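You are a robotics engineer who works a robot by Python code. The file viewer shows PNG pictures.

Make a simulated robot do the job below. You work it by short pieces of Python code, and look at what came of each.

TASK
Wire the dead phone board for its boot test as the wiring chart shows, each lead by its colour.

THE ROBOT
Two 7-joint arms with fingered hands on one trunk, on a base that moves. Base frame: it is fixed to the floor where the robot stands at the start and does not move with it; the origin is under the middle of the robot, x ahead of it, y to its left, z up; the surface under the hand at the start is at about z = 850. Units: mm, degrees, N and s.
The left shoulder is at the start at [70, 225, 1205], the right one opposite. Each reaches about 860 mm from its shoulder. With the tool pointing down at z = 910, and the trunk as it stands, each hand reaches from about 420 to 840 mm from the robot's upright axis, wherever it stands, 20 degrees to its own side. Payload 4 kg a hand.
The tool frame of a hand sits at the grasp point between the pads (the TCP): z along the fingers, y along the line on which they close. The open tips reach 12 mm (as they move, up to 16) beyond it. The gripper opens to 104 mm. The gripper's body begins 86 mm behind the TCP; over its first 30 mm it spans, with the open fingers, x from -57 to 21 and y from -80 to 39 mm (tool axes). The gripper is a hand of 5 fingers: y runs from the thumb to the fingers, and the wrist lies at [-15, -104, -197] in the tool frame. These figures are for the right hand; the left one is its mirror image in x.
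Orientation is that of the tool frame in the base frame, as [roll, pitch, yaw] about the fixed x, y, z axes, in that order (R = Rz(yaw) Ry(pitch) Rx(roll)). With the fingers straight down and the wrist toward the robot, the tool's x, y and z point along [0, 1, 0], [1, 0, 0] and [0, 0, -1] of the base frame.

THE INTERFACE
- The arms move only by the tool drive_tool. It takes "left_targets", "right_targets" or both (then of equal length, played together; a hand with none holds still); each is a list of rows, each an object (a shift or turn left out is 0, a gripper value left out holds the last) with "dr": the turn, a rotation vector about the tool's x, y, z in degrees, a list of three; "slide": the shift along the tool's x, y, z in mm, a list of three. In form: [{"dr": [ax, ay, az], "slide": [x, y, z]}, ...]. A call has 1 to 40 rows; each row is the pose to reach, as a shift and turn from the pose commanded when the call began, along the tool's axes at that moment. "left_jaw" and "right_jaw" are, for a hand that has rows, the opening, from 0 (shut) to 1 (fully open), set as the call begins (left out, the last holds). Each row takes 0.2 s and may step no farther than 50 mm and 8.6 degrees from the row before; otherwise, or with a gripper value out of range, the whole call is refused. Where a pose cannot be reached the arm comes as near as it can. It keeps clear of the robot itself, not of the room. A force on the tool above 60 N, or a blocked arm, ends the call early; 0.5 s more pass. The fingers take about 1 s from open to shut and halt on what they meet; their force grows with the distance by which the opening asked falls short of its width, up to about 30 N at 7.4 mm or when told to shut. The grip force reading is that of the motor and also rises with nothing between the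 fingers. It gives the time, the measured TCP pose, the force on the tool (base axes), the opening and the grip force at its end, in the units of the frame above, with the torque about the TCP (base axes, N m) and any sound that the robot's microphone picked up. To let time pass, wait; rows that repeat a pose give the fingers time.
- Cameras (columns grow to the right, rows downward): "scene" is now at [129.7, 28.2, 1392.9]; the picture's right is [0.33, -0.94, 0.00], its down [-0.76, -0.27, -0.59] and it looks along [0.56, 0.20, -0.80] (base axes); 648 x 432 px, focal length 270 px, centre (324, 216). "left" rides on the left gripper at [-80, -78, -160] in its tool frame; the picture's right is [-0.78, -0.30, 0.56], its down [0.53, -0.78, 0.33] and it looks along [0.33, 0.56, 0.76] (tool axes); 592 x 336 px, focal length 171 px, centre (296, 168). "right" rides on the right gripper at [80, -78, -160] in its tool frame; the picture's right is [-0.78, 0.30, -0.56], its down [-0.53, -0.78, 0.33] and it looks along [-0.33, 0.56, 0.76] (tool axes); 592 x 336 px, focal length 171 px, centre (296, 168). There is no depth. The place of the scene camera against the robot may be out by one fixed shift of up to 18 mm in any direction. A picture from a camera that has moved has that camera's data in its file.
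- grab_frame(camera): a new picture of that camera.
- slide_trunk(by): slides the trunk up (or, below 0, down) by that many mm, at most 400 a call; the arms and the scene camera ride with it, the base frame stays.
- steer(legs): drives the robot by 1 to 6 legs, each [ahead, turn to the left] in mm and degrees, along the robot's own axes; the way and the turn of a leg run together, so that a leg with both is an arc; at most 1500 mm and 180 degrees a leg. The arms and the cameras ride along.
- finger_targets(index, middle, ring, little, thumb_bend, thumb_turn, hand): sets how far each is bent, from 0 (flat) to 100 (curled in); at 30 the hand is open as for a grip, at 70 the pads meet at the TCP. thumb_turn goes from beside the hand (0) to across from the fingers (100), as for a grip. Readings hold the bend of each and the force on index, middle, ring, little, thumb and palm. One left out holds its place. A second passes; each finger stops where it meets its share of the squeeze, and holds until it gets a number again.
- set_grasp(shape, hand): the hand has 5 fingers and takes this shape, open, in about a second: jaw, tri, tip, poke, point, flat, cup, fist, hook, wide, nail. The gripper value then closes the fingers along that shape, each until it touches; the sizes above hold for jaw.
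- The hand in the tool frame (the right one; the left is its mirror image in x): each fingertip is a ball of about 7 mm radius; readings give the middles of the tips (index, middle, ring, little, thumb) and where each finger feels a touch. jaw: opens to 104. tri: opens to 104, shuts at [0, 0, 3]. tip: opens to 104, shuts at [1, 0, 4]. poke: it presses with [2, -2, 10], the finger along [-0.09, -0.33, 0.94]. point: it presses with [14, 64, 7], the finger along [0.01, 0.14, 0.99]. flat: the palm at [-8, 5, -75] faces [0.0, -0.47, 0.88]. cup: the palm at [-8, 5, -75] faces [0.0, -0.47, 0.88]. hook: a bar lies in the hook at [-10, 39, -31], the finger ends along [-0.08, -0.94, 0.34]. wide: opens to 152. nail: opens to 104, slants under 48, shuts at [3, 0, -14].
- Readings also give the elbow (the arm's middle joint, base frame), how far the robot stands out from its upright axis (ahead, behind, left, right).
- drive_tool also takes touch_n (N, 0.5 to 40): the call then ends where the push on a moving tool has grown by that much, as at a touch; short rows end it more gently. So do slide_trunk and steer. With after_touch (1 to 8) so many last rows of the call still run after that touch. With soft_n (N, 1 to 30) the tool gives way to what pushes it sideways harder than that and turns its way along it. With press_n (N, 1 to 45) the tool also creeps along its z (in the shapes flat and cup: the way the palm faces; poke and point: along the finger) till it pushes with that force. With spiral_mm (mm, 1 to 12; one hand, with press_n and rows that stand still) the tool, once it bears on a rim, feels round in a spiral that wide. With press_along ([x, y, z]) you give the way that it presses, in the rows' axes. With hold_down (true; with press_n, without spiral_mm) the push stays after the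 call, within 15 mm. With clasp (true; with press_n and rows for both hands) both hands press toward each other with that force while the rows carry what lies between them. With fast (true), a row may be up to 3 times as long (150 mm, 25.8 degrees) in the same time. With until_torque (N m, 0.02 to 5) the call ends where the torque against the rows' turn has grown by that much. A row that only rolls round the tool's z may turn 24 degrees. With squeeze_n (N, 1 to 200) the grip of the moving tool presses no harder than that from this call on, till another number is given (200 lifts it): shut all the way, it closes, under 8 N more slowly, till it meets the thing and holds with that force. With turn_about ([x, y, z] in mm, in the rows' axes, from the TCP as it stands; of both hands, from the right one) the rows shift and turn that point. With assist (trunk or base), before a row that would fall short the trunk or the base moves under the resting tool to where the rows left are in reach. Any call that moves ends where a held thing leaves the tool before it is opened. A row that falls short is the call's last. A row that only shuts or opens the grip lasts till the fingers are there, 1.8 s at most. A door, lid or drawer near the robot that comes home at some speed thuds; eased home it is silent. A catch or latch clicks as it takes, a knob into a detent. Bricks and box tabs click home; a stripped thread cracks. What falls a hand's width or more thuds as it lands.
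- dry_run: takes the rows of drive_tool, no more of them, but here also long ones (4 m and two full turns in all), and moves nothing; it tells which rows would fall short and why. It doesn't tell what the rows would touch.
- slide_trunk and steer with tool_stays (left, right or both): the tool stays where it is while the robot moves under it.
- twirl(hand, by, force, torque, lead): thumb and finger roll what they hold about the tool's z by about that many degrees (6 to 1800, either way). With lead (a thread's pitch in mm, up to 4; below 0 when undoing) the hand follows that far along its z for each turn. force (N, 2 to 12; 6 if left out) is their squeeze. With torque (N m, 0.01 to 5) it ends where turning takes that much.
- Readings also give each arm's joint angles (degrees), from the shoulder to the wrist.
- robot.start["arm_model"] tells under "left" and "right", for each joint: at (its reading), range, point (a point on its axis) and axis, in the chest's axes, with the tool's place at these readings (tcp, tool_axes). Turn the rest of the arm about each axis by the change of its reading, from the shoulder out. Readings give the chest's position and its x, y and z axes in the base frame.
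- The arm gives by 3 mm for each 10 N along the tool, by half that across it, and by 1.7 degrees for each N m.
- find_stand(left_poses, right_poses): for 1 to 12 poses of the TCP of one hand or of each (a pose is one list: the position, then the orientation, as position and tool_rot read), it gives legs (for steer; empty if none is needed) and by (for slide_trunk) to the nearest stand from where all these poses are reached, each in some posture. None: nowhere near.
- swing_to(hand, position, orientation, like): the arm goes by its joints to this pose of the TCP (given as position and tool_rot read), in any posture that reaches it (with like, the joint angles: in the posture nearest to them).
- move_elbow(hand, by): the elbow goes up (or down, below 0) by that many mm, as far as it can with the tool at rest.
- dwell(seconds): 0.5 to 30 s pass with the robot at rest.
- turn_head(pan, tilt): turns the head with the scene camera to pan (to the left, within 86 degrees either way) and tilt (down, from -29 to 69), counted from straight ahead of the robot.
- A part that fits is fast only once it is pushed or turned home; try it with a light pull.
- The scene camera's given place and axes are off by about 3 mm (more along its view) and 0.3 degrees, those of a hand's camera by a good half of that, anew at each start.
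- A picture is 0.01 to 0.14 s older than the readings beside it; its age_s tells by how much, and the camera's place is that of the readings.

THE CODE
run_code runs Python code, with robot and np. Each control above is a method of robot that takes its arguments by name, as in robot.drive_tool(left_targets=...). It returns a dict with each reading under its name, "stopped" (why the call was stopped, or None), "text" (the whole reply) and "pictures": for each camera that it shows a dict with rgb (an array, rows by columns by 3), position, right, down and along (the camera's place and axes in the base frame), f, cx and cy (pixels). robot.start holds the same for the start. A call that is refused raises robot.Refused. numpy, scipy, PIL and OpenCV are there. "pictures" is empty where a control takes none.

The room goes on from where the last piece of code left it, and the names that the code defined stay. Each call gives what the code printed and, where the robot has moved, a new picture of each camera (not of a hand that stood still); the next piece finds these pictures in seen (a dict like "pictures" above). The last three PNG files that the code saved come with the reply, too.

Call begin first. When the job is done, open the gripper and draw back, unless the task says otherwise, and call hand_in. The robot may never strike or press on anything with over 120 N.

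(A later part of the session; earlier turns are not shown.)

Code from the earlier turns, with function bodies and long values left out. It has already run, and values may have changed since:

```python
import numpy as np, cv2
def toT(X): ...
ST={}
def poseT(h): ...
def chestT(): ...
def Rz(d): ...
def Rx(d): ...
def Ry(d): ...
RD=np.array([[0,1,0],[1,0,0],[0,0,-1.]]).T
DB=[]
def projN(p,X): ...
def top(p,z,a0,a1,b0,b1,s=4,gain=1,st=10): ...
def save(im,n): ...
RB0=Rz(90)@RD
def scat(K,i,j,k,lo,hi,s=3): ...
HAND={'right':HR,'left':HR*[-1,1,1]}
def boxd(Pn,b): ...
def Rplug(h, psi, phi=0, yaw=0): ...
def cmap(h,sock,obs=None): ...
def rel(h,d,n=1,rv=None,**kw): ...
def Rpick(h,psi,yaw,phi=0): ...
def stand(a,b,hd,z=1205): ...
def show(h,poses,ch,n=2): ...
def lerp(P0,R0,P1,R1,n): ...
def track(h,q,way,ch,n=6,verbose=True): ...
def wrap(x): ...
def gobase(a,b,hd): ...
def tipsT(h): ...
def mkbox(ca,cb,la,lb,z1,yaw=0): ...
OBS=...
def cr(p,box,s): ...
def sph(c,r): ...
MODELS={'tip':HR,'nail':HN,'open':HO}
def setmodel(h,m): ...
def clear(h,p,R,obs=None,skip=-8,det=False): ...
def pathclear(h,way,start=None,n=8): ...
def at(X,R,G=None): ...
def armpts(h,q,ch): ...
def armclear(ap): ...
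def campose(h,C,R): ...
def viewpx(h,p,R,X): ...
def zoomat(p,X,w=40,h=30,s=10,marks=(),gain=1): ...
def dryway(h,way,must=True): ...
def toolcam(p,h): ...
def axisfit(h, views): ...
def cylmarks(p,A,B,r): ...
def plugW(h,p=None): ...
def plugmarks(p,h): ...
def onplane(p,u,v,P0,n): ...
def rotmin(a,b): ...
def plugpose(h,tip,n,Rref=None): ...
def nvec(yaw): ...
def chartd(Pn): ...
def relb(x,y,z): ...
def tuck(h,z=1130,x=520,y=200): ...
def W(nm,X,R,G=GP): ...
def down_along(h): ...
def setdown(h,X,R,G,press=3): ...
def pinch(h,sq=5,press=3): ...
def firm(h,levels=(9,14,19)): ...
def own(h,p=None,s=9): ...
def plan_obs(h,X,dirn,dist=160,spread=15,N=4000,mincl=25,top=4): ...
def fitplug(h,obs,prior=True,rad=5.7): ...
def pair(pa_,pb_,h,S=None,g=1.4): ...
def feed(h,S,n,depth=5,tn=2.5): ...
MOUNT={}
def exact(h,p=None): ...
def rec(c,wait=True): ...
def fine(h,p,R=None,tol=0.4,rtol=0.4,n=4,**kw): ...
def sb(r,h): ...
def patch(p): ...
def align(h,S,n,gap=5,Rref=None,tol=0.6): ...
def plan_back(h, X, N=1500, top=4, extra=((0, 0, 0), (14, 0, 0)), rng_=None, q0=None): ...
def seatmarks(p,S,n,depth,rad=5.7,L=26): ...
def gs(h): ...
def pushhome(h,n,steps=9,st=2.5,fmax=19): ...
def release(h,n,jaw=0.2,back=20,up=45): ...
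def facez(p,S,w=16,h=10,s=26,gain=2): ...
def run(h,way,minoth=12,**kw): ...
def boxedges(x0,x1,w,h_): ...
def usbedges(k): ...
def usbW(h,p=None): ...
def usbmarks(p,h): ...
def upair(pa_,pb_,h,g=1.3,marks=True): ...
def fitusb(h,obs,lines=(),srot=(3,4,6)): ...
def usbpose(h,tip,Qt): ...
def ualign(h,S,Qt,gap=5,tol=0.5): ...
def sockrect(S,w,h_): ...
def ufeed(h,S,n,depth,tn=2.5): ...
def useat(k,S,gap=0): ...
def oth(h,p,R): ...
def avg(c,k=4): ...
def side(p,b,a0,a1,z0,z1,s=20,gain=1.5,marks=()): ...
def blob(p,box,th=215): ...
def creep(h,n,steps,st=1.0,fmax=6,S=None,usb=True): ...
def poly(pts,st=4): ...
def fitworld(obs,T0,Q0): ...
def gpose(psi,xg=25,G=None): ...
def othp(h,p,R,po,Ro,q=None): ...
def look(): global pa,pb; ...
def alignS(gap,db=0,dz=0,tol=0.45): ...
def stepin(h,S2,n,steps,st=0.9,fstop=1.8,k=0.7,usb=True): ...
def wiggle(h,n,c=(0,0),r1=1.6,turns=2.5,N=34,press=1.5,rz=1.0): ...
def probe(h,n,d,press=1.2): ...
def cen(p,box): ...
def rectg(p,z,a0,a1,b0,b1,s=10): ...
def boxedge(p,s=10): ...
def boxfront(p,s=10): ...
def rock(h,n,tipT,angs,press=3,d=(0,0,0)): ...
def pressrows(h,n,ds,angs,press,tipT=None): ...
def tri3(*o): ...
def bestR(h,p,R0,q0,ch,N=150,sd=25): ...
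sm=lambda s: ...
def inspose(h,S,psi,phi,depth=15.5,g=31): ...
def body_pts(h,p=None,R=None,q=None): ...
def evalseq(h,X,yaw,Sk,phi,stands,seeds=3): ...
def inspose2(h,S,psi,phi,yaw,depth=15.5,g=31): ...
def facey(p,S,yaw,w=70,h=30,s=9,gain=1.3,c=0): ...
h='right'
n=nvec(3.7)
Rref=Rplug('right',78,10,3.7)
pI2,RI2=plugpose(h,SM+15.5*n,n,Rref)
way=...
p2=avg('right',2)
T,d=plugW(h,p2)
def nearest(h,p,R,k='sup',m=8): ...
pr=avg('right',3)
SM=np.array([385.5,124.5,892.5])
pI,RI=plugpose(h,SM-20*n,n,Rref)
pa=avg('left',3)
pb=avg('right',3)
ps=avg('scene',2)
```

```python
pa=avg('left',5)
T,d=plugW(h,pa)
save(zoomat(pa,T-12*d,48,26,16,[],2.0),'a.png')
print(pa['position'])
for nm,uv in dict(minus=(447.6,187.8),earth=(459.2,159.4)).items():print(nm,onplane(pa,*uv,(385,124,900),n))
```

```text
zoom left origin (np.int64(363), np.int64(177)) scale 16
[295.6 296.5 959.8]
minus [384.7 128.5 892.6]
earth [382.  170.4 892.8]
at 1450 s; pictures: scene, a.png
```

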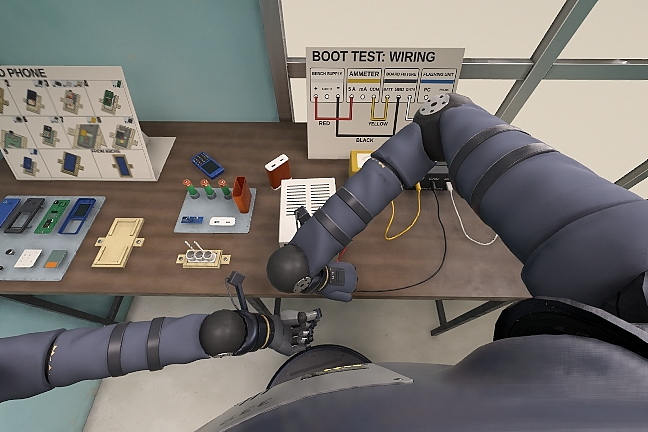

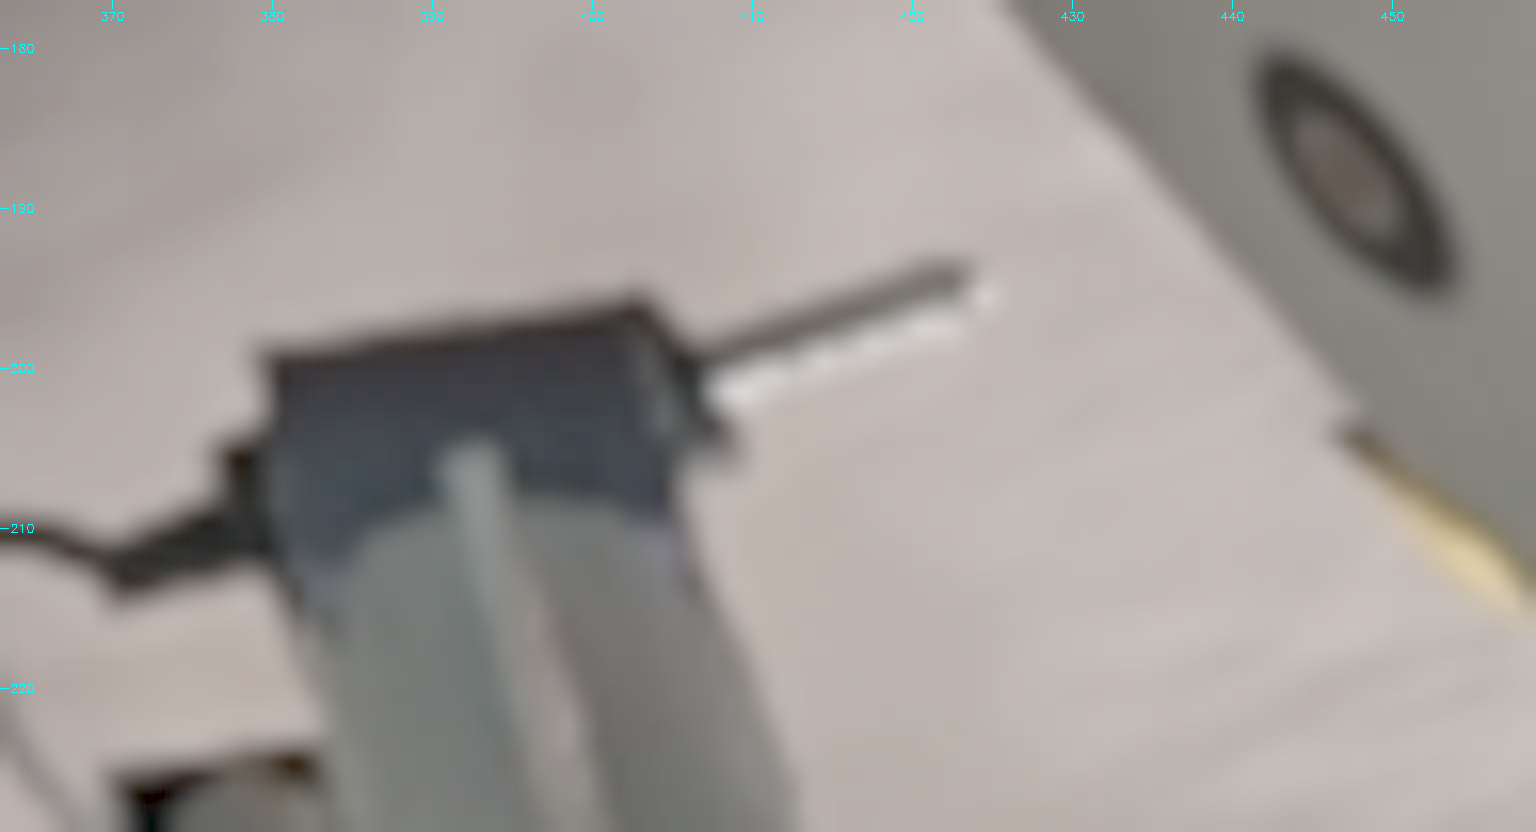

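```python
fitplug(h,[(pb,'tip',(267.3,185.5)),(pb,'root',(281.3,192.0)),(pb,'axis',(303,202)),(pa,'tip',(424.5,194.9)),(pa,'axis',(408,200.7)),(pa,'axis',(371,213.2))])
for uv in [(425.6,177),(436,189.5),(447,202)]:print('edge',onplane(pa,*uv,(385,124,900),n))
save(top(pb,892.5,320,400,240,100,8,1.3),'a.png');save(top(pb,978,360,440,240,90,6,1.0),'b.png')
print(pb['position'],plugW(h))
```

```text
tip [32.9 -2.1 -5.3] dir [98.2 -4.2 18.3] psi 79.4 side -2.4 grasp-to-root 14.9 res [-0.8 -0.8  0.1 -0.6 -1.   0.2  0.4  1.1  0.2 -1.8 -0.7 -0.8 -0.3 -2.6  0.9 -0.1  0.1]
edge [385.9 109.5 866.7]
edge [386.  108.2 882.4]
edge [386.  107.9 897. ]
[ 377.3  168.7 1062.8] (array([366.3, 123.4, 890.6]), array([1. , 0.1, 0. ]))
at 1450 s; pictures: a.png, b.png
```

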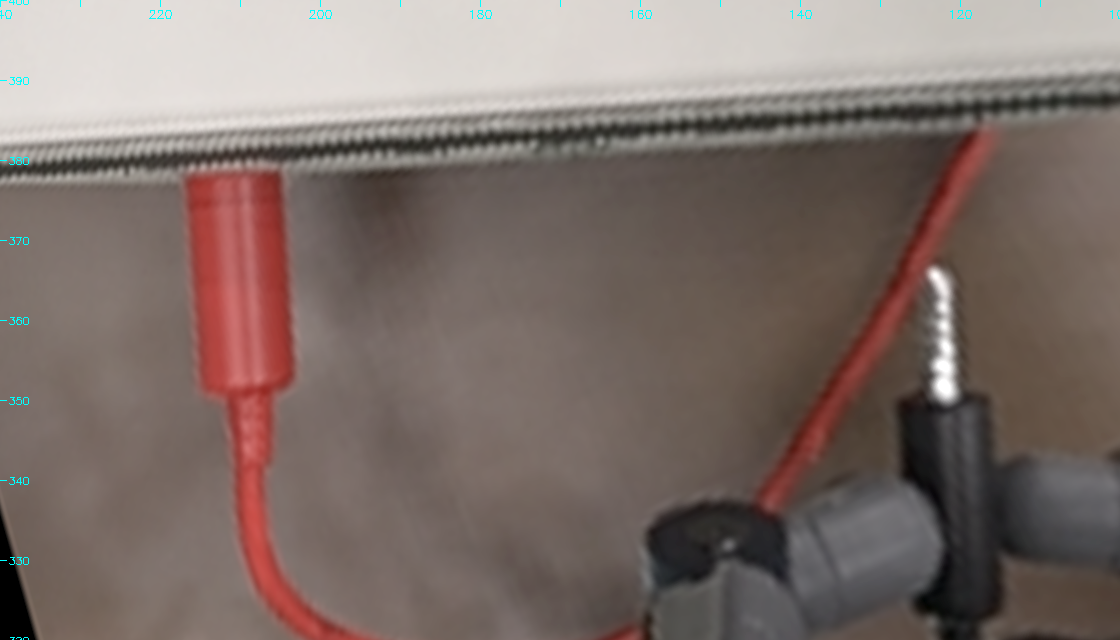

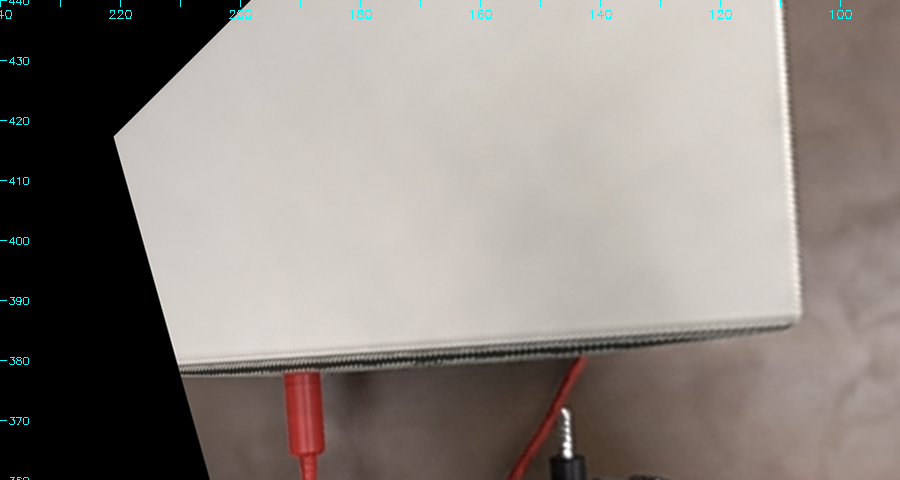

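```python
fitplug(h,[(pb,'tip',(267.3,185.5)),(pb,'root',(281.3,192.0)),(pb,'axis',(303,202)),(pa,'tip',(424.5,194.9)),(pa,'axis',(408,200.7)),(pa,'axis',(371,213.2))],prior=False)
SM=np.array([385.0,127.4,892.3])
print(projN(pa,SM))
align(h,SM,n,gap=4,Rref=Rref,tol=0.7)
pa=avg('left',4);pb=avg('right',3)
save(pair(pa,pb,h,SM),'a.png')
save(top(pb,892.5,320,400,240,100,8,1.3),'b.png')
```

```text
tip [32.9 -2.  -5.1] dir [98.3 -4.7 17.9] psi 79.7 side -2.7 grasp-to-root 14.9 res [-0.7 -0.8  0.2 -0.5 -1.1  0.3 -0.   0.9  0.3 -1.9 -0.2 -0.  -0.   0. ]
(array([447.4, 188.1]), np.float64(151.13057096394542))
aligned [-4.2 -0.9 -0.2] [99.8  6.3  1. ] 5
zoom left origin (np.int64(387), np.int64(163)) scale 10
zoom right origin (np.int64(256), np.int64(173)) scale 15
at 1457 s; pictures: scene, right, a.png, b.png
```

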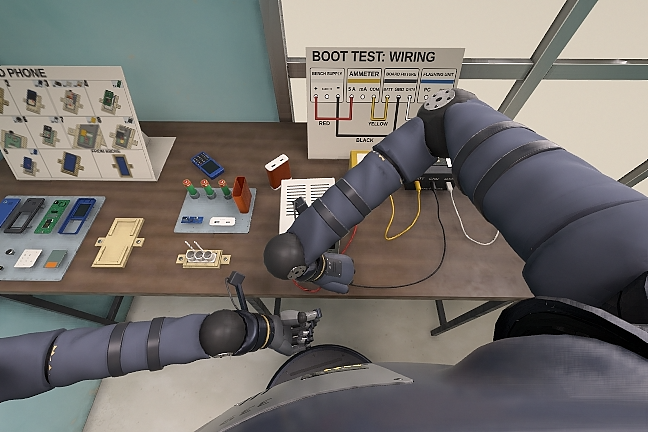

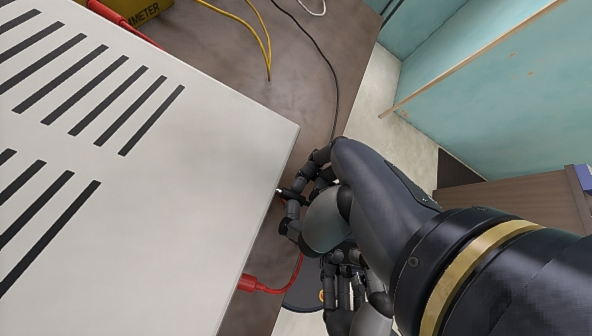

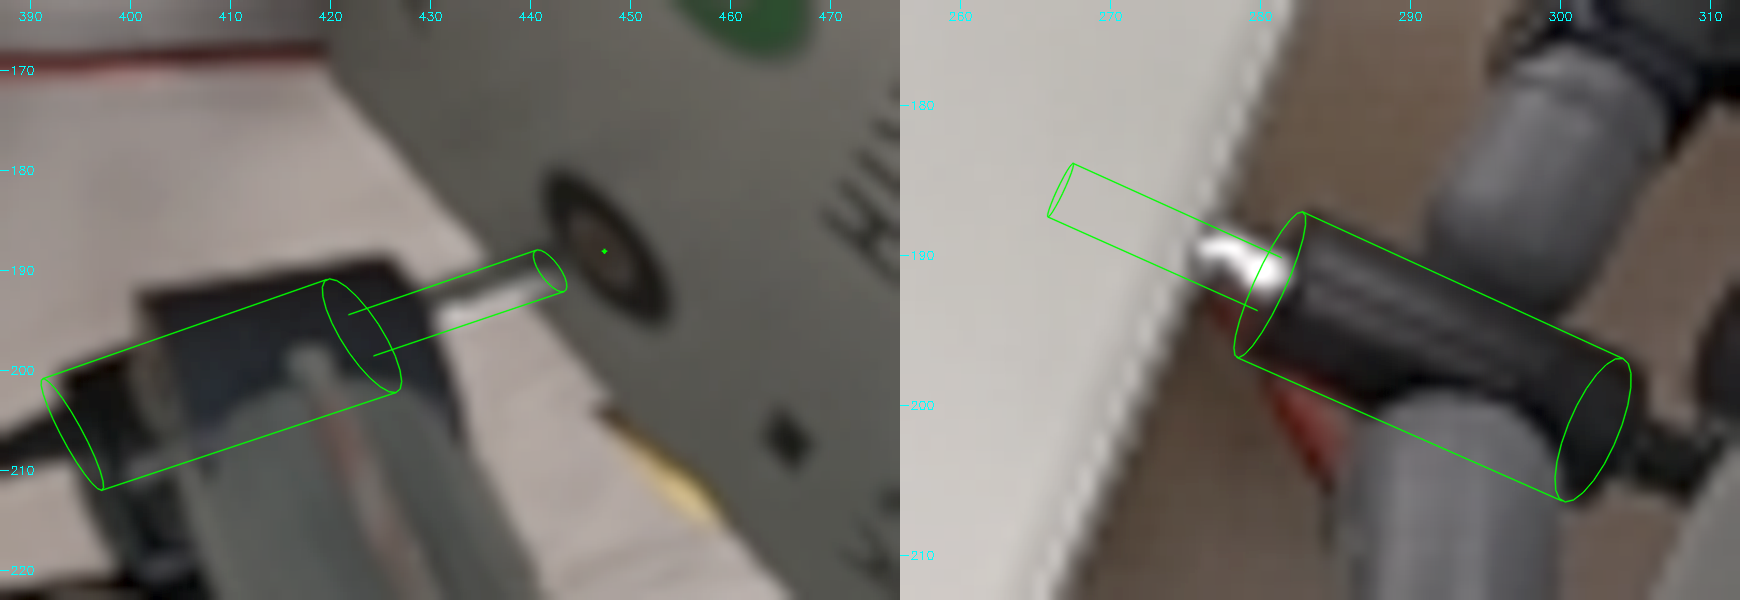

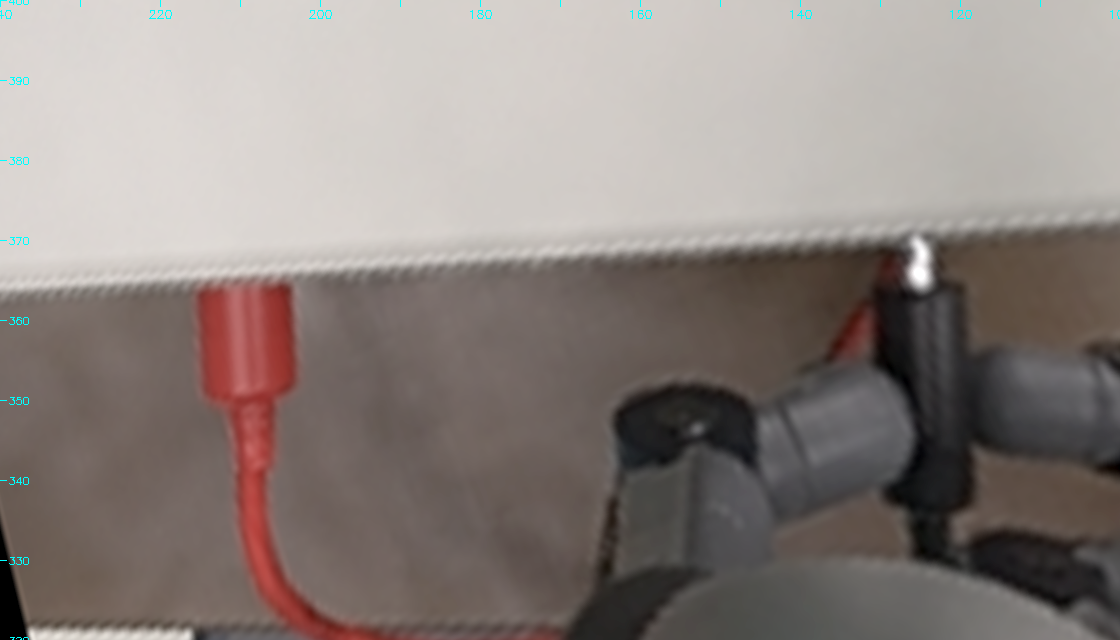

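```python
r=feed(h,SM,n,6,2.5);gs(h)
pa=avg('left',3);pb=avg('right',2)
save(pair(pa,pb,h,SM),'a.png')
```

```text
t=1460 stopped in row 11 (right hand): the force on the tool changed by as much as was asked; the commanded pose now lies on the row's line, as far along as the tool got 
  tip [387.3 127.2 893.1] F [-0.5 -0.9  0.1] mean  ff [4.9, 0.1, 0.0, 0.0, 4.3, 0.1] []
  depth 2.3 [ 2.3 -0.2  0.8]
  tips [4.9, 9.6, -14.1] [2.6, -13.5, -15.0] touch [[4.5, 4.0, -13.4], [2.0, -7.1, -14.0]] ff [4.9, 0.1, 0.0, 0.0, 4.3, 0.1] gap 6.8
zoom left origin (np.int64(397), np.int64(159)) scale 10
zoom right origin (np.int64(256), np.int64(173)) scale 15
at 1462 s; pictures: scene, right, a.png
```

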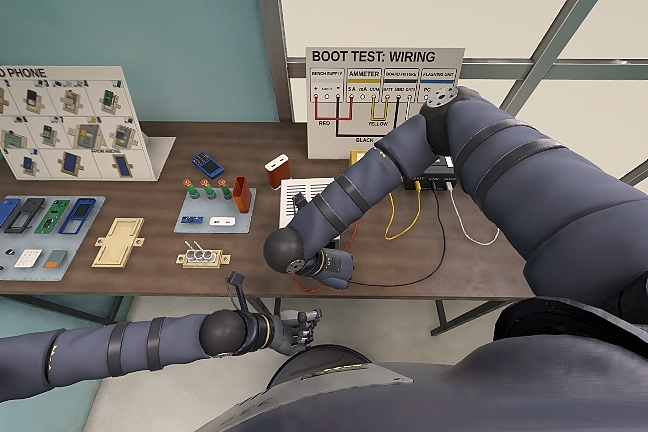

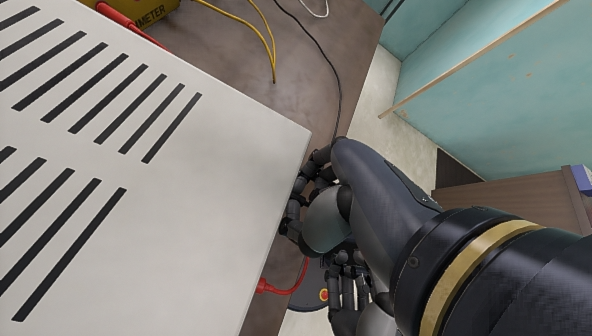

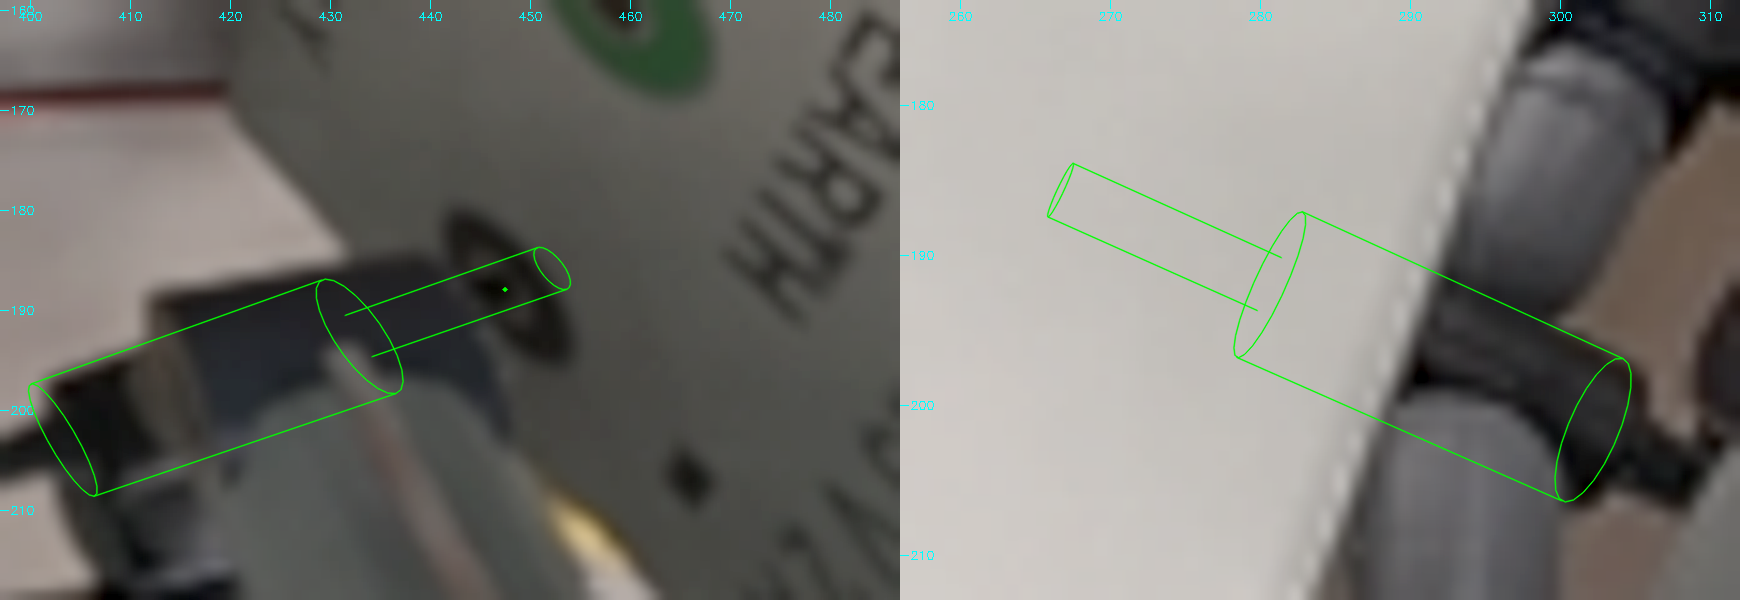

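```python
pushhome(h,n,steps=3,st=2.0,fmax=4);gs(h)
print('depth',(plugW(h)[0]-SM)@n,plugW(h)[0]-SM)
pa=avg('left',3);pb=avg('right',2)
save(pair(pa,pb,h,SM,1.8),'a.png')
```

```text
0 went 1.6 F [-3.4 -0.8  0.3] other F [ 0.3 -0.3  0. ] gave -0.3 ff [5.1, 0.1, 0.1, 0.0, 4.3, 0.0]  
1 went 1.4 F [-4.  -0.8  0.1] other F [-0.2 -0.  -0.3] gave -0.2 ff [5.3, 0.0, 0.1, 0.0, 4.3, 0.0]  
  tips [4.9, 9.6, -14.1] [2.6, -13.5, -15.0] touch [[3.9, 3.8, -13.4], [1.9, -7.1, -14.2]] ff [5.3, 0.0, 0.1, 0.0, 4.3, 0.0] gap 7.0
depth 5.168488219950219 [ 5.2  0.2 -1.5]
zoom left origin (np.int64(398), np.int64(158)) scale 10
zoom right origin (np.int64(256), np.int64(173)) scale 15
at 1467 s; pictures: scene, a.png
```

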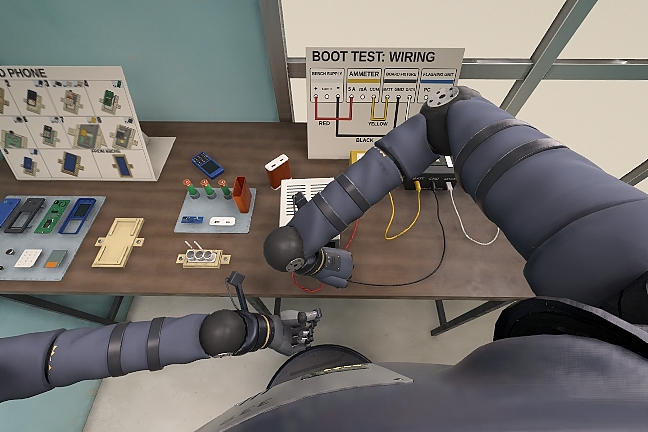

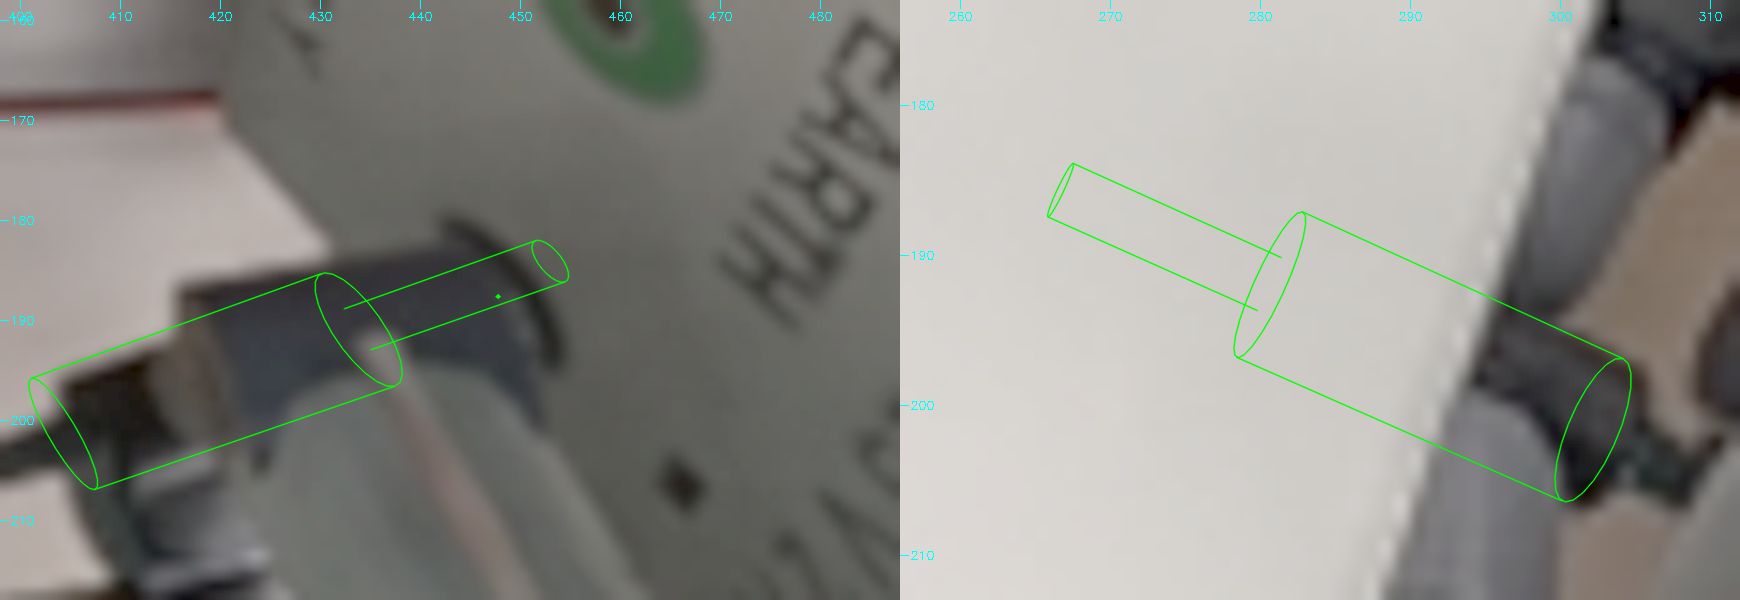

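```python
ok=firm(h,(9,)) and firm(h,(14,20))
print(ok,toT(ST['right_wrist_force']))
if ok:
    pushhome(h,n,steps=7,st=2.5,fmax=13.5)
print('depth',(plugW(h)[0]-SM)@n,plugW(h)[0]-SM);gs(h)
pa=avg('left',3);pb=avg('right',2)
save(pair(pa,pb,h,SM,1.8),'a.png')
```

```text
sq 9 None 9.1
  tips [3.3, 8.7, -12.4] [2.4, -12.6, -15.1] touch [[4.0, 3.5, -12.9], [2.0, -6.8, -14.3]] ff [8.1, 0.0, 0.0, 0.0, 6.9, 0.1] gap 5.4
sq 14 None 14.2
  tips [4.2, 7.9, -12.9] [2.6, -12.3, -14.8] touch [[2.5, 4.1, -13.2], [2.2, -7.6, -14.6]] ff [12.9, 0.0, 0.1, 0.0, 11.5, 0.0] gap 5.0
sq 20 None 19.2
  tips [4.1, 9.0, -13.2] [1.7, -11.8, -15.7] touch [[2.5, 4.3, -12.5], [1.5, -6.5, -13.5]] ff [18.2, 0.1, 0.0, 0.1, 16.2, 0.0] gap 4.9
True [-2.  -0.9 -0.3]
0 went 3.4 F [-3.7 -0.6 -0.6] other F [ 1.4 -1.1  0.2] gave -0.1 ff [18.0, 0.0, 0.0, 0.0, 16.9, 0.0]  
1 went 4.8 F [-5.7 -1.7 -0.5] other F [ 0.4 -0.1  0.2] gave -0.3 ff [18.4, 0.1, 0.0, 0.1, 16.6, 0.0]  
2 went 5.4 F [-7.6 -1.8  0.2] other F [-0.9  0.5  0.1] gave -0.5 ff [18.2, 0.0, 0.1, 0.0, 16.4, 0.0]  
3 went 6.7 F [-10.2  -1.9   0.2] other F [ 0.2 -0.3  0.2] gave -0.8 ff [19.3, 0.1, 0.0, 0.1, 17.3, 0.1]  
4 went 10.3 F [-7.7 -1.7 -0.4] other F [-0.6 -0.4  0.1] gave -0.6 ff [20.2, 0.0, 0.0, 0.0, 18.5, 0.0]  
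5 went 10.5 F [-11.6  -1.4  -0.4] other F [0.5 0.8 0.3] gave -0.7 ff [20.1, 0.1, 0.0, 0.0, 18.4, 0.0]  
6 went 11.2 F [-16.2  -1.8  -0.4] other F [ 0.1 -0.7  0.2] gave -2.2 ff [20.2, 0.0, 0.0, 0.1, 18.5, 0.1]  
depth 16.74514855231513 [16.8  0.1  1.4]
  tips [4.1, 9.0, -13.2] [1.2, -10.6, -15.4] touch [[2.0, 4.2, -11.6], [1.9, -7.1, -12.8]] ff [20.2, 0.0, 0.0, 0.1, 18.5, 0.1] gap 4.8
zoom left origin (np.int64(416), np.int64(153)) scale 10
zoom right origin (np.int64(256), np.int64(173)) scale 15
at 1481 s; pictures: scene, right, a.png
```

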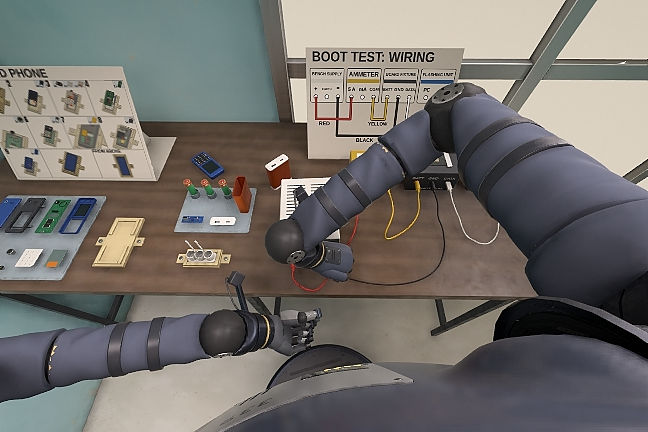

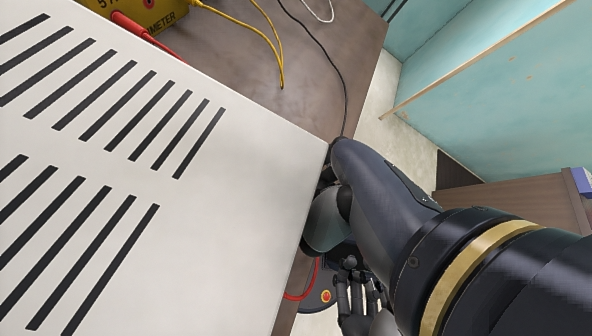

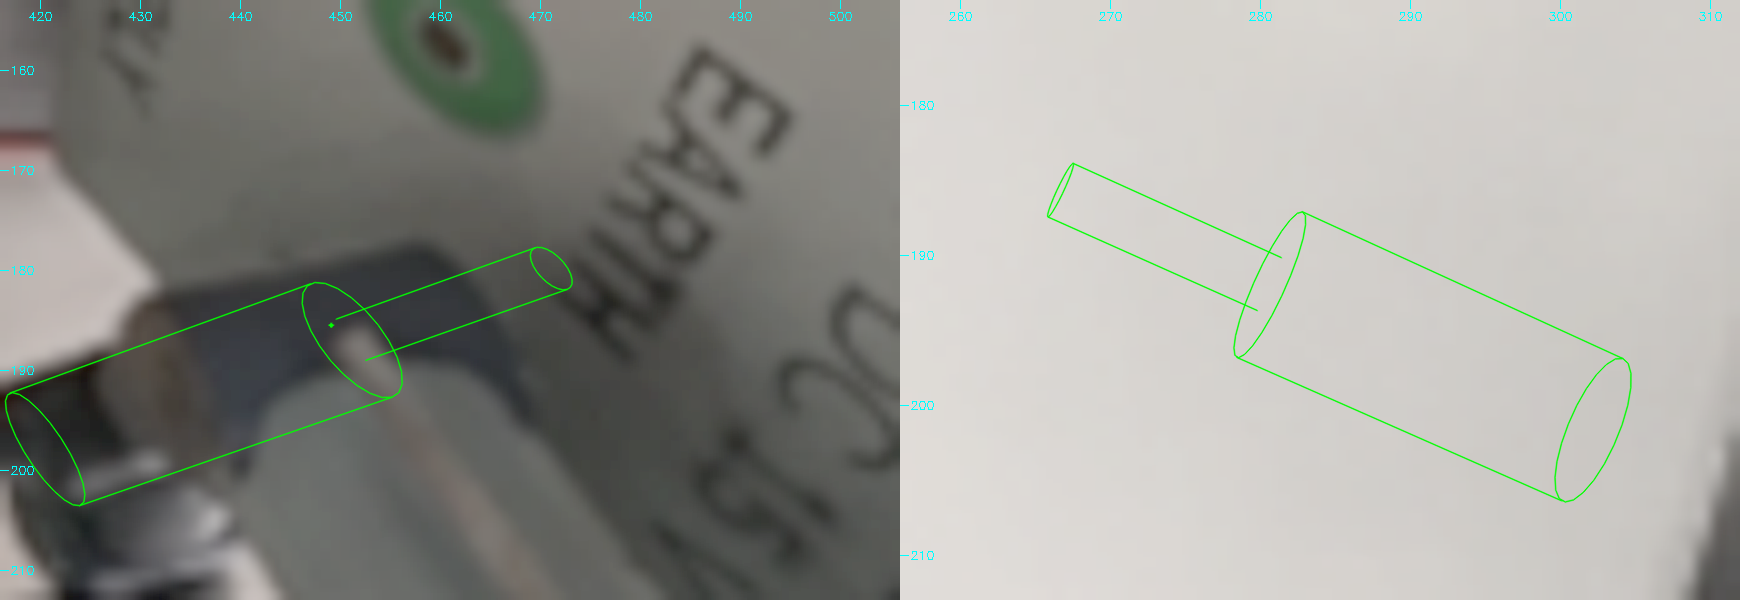

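```python
release(h,n,jaw=0.2,back=25,up=45);gs(h)
pa=avg('left',4);pb=avg('right',3)
save(zoomat(pa,SM-12*n,45,32,14,[],1.8),'a.png')
save(top(pb,892.5,320,400,240,100,8,1.3),'b.png')
```

```text
released [336.2 117.2 923.7] [-0.1  0.7 -0.2]
  tips [1.6, 17.3, -13.7] [2.6, -18.0, -14.8] touch - ff [0.0, 0.0, 0.0, 0.0, 0.0, 0.0] gap 21.5
zoom left origin (np.int64(388), np.int64(160)) scale 14
at 1492 s; pictures: scene, right, a.png, b.png
```

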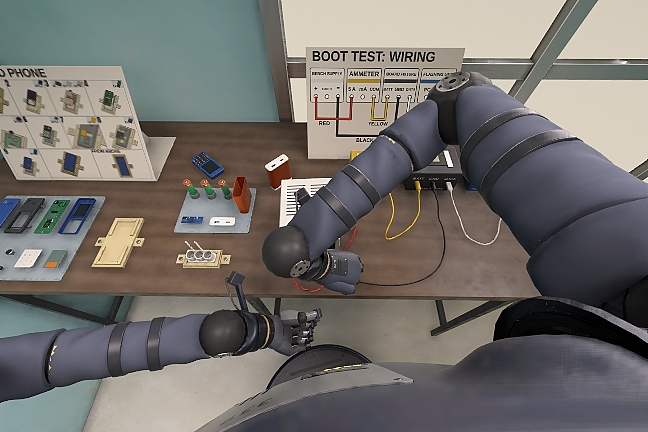

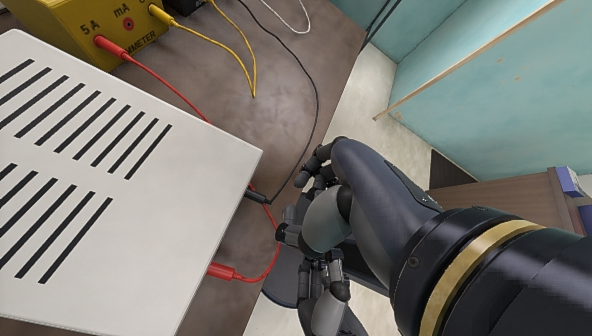

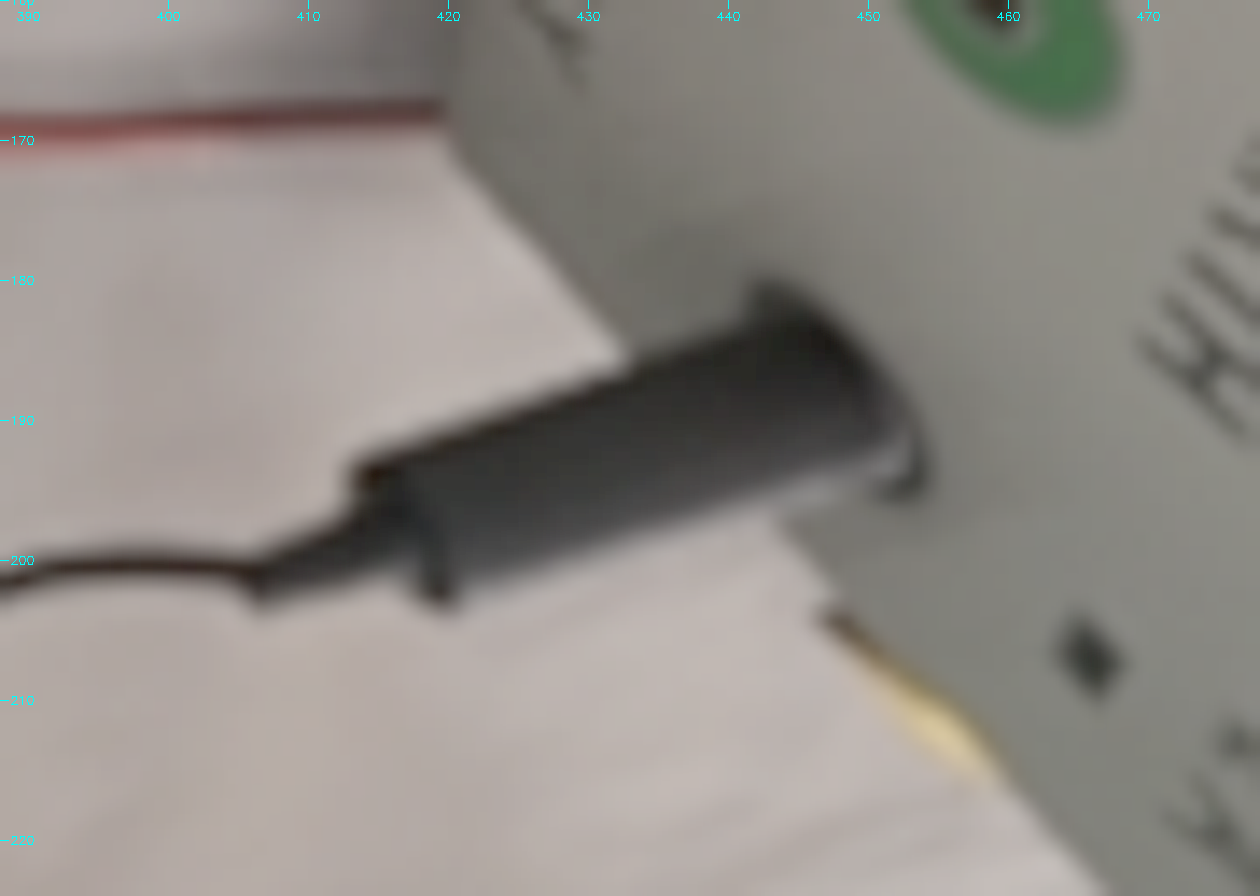

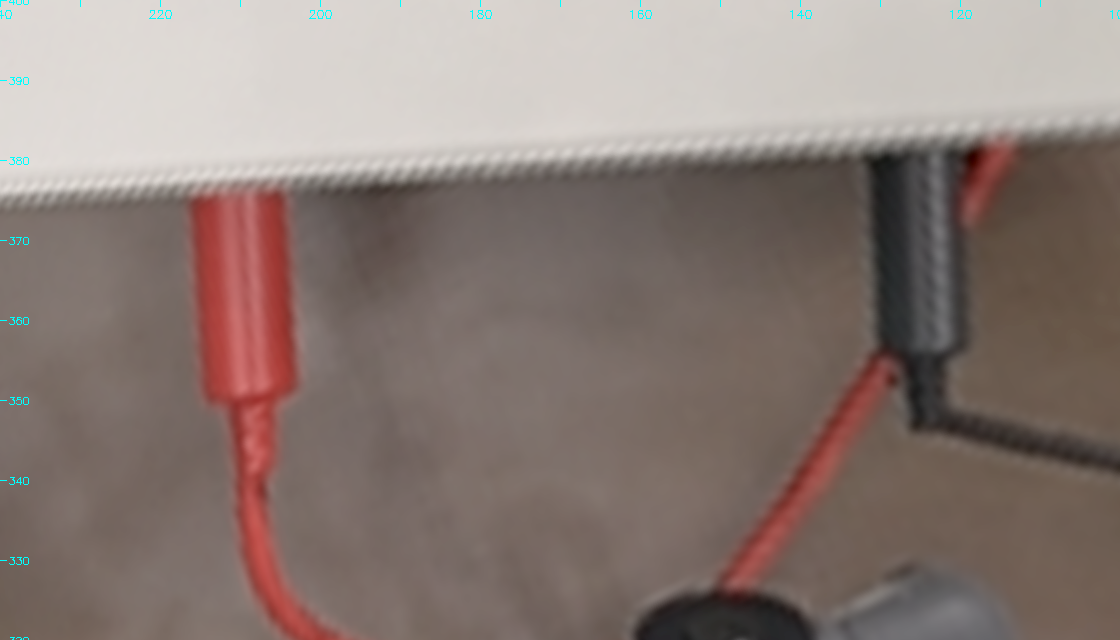

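```python
OBS['minus']=mkbox(366,126,42,12,899,3.7);OBS['redplus']=mkbox(360,210,42,12,899,3.7);OBS['sup']=mkbox(466.6,175.4,169,131,978,3.7)
t,R=exact(h)
way=[('u',t+[-12,-10,60],R),('v',np.array([330,20,1040.]),Rz(-25)@R),('w',np.array([380,-130,1070.]),Rz(-70)@R)]
for nm,p,R_ in way:print(nm,clear(h,p,R_,det=True),oth(h,p,R_))
run(h,way);print(poseT(h),ST['right_joints'] if 'right_joints' in ST else [k for k in ST])
print(RB0,RD,MODELS.keys())
```

```text
u {} 110
v {} 197
w {} 313
(array([ 380.7, -129.2, 1069.6]), array([[ 0.3, -0.9,  0.2],
       [-0.9, -0.4, -0.1],
       [ 0.2, -0.2, -1. ]])) ['stopped', 't', 'left_position', 'left_tool_rot', 'left_wrist_force', 'left_mean force', 'left_moment', 'left_finger_gap', 'left_grip_force', 'left_shape', 'left_bend', 'left_finger forces', 'left_fingertips', 'left_joint angles', 'left_elbow', 'right_position', 'right_tool_rot', 'right_wrist_force', 'right_mean force', 'right_moment', 'right_finger_gap', 'right_grip_force', 'right_shape', 'right_bend', 'right_finger forces', 'right_fingertips', 'right_joint angles', 'right_elbow', "right joints allow a turn about the tool's z of", 'trunk travel left (down, up)', 'robot x, y, heading', 'stands out', 'chest position', 'chest axes', 'head pan, tilt', 'right hand out of reach, approached as far as the arm can', "left joints allow a turn about the tool's z of", 'left hand out of reach, approached as far as the arm can', 'stopped in row 9 (right hand)', 'right_touch', 'stopped in row 8 (right hand)', 'stopped in row 2 (right hand)', 'stopped in row 13 (right hand)', 'stopped in row 4 (right hand)', 'heard', 'stopped in row 10 (right hand)', 'left_touch', 'stopped in row 8 (left hand)', 'stopped in row 7 (left hand)', 'stopped in row 9 (left hand)', 'stopped in row 11 (left hand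)', 'stopped in row 12 (right hand)', 'cut short', 'stopped in row 5 (right hand)', 'stopped in row 10 (left hand)', 'stopped in row 11 (right hand)']
[[-1.  0.  0.]
 [ 0.  1.  0.]
 [ 0.  0. -1.]] [[ 0.  1.  0.]
 [ 1.  0.  0.]
 [ 0.  0. -1.]] dict_keys(['tip', 'nail', 'open', 'fist'])
at 1497 s; pictures: scene, right
```

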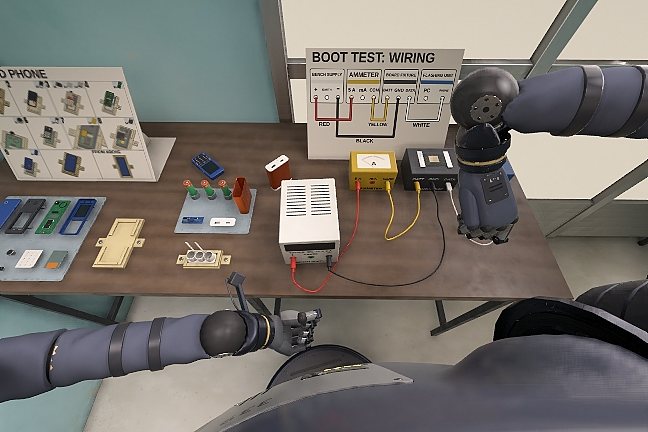

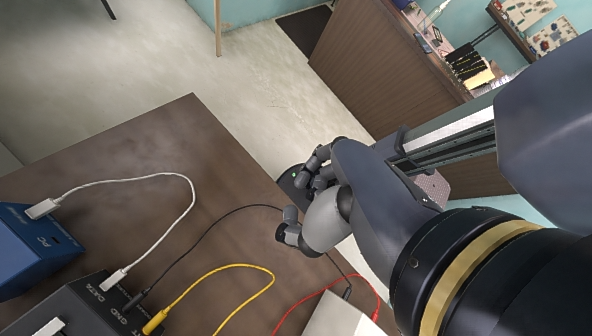

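```python
hl='left';RL0=np.diag([1.,-1,-1])
setmodel('left','fist')
print({k:(v['c'][:2],v['b']) for k,v in OBS.items() if k in('tray','holder','pbank','phone','card')})
ch=chestT();print(ch[0],ST['left_joint angles'])
for tilt in (15,25,35):
  for yaw in (0,):
    R=Rz(yaw)@Rx(-tilt)@RL0
    W=HAND['left']@R.T;m=W[:,1].min();c=W[W[:,1]<m+2.5]
    print('tilt',tilt,'contact',c.min(0),c.max(0),'lowest',W[:,2].min(),'xrange',W[W[:,2]<60][:,0].min(),W[W[:,2]<60][:,0].max())
    p=np.array([466-c[:,0].mean(),241-m+12,866-W[:,2].min()])
    print(p,clear('left',p,R,det=True))
    show('left',[('push0',p,R),('push1',p-[0,100,0],R)],ch)
```

```text
{'pbank': (array([640., 268.]), [-37.5, 37.5, -14.0, 14.0, 850.3, 945]), 'tray': (array([570., 440.]), [-45.0, 45.0, -100.0, 100.0, 850.3, 935]), 'holder': (array([395., 437.]), [-30.0, 30.0, -67.5, 67.5, 850.3, 915]), 'card': (array([735., 830.]), [-100.0, 100.0, -192.5, 192.5, 850.3, 1120]), 'phone': (array([705., 505.]), [-60.0, 60.0, -27.5, 27.5, 850.3, 870])}
[   3.7  116.3 1316.2] [41.0, 39.1, -105.4, 116.7, -148.3, 30.0, 3.3]
tilt 15 contact [ -3.  -29.5  33.2] [ 18.  -27.1  45.6] lowest 2.6018661330500694 xrange -24.0 51.0
[458.5 282.5 863.4] {'sup': 9.4, 'tray': 21.0, 'tab': 13.2}
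   push0 [ 51  27 -77  68 -64  59  91] 50 elb [ 203.  546. 1131.] wr [ 473.  434. 1027.]
   push0 [ 37  20 -48  68  92 -74 -85] 41 elb [ 174.  504. 1073.] wr [ 473.  434. 1027.]
   push1 [ 48  18 -75  70 -76  54 103] 41 elb [ 220.  496. 1106.] wr [ 473.  334. 1027.]
   push1 [ 37  13 -55  70  87 -66 -76] 36 elb [ 193.  463. 1065.] wr [ 473.  334. 1027.]
tilt 25 contact [  3.  -22.6  37.4] [ 18.  -21.2  44.2] lowest -4.013252163816813 xrange -24.0 51.0
[455.7 275.6 870. ] {'sup': 9.6, 'tray': 18.3, 'tab': 13.2}
   push0 [ 50  27 -77  63 -51  62  80] 50 elb [ 199.  544. 1125.] wr [ 471.  454. 1005.]
   push0 [ 34  18 -41  63  97 -79 -92] 36 elb [ 167.  489. 1060.] wr [ 471.  454. 1005.]
   push1 [ 47  18 -75  67 -61  54  90] 41 elb [ 214.  499. 1102.] wr [ 471.  354. 1005.]
   push1 [ 34  11 -48  67  94 -69 -85] 34 elb [ 180.  453. 1052.] wr [ 471.  354. 1005.]
tilt 35 contact [  3.  -15.1  36.4] [ 21.  -12.6  47.2] lowest -10.562924108241576 xrange -24.0 51.0
[454.9 268.1 876.6] {'sup': 9.6, 'tray': 15.5, 'holder': 21.5, 'tab': 13.2}
   push0 [ 43  23 -64  57 -51  71  75] 44 elb [ 187.  521. 1095.] wr [470. 467. 978.]
   push0 [ 32  15 -35  57 102 -84 -99] 31 elb [ 169.  473. 1053.] wr [470. 467. 978.]
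   push1 [ 48  18 -80  61 -41  55  75] 41 elb [ 218.  497. 1105.] wr [470. 367. 978.]
   push1 [ 31   8 -41  61  99 -74 -94] 31 elb [ 173.  435. 1041.] wr [470. 367. 978.]
at 1497 s; pictures: none, as the robot has not moved
```

```python
ps=avg('scene',3)
print(ps['position'],len(DB),[ (i,d['cam']) for i,d in enumerate(DB[:6])])
p0=[d for d in DB if d['cam']=='scene'][0];print(p0['position'])
save(np.vstack([top(ps,851,300,700,560,-80,2,1.2,20),top(p0,851,300,700,560,-80,2,1.2,20)]),'a.png')
save(np.hstack([top(ps,978,360,600,260,-20,3,1,10),top(p0,978,360,600,260,-20,3,1,10)]),'b.png')
```

```text
[ 126.8  130.8 1484.9] 454 [(0, 'right'), (1, 'right'), (2, 'right'), (3, 'right'), (4, 'right'), (5, 'right')]
[  86.2   45.7 1408.4]
at 1499 s; pictures: scene, a.png, b.png
```

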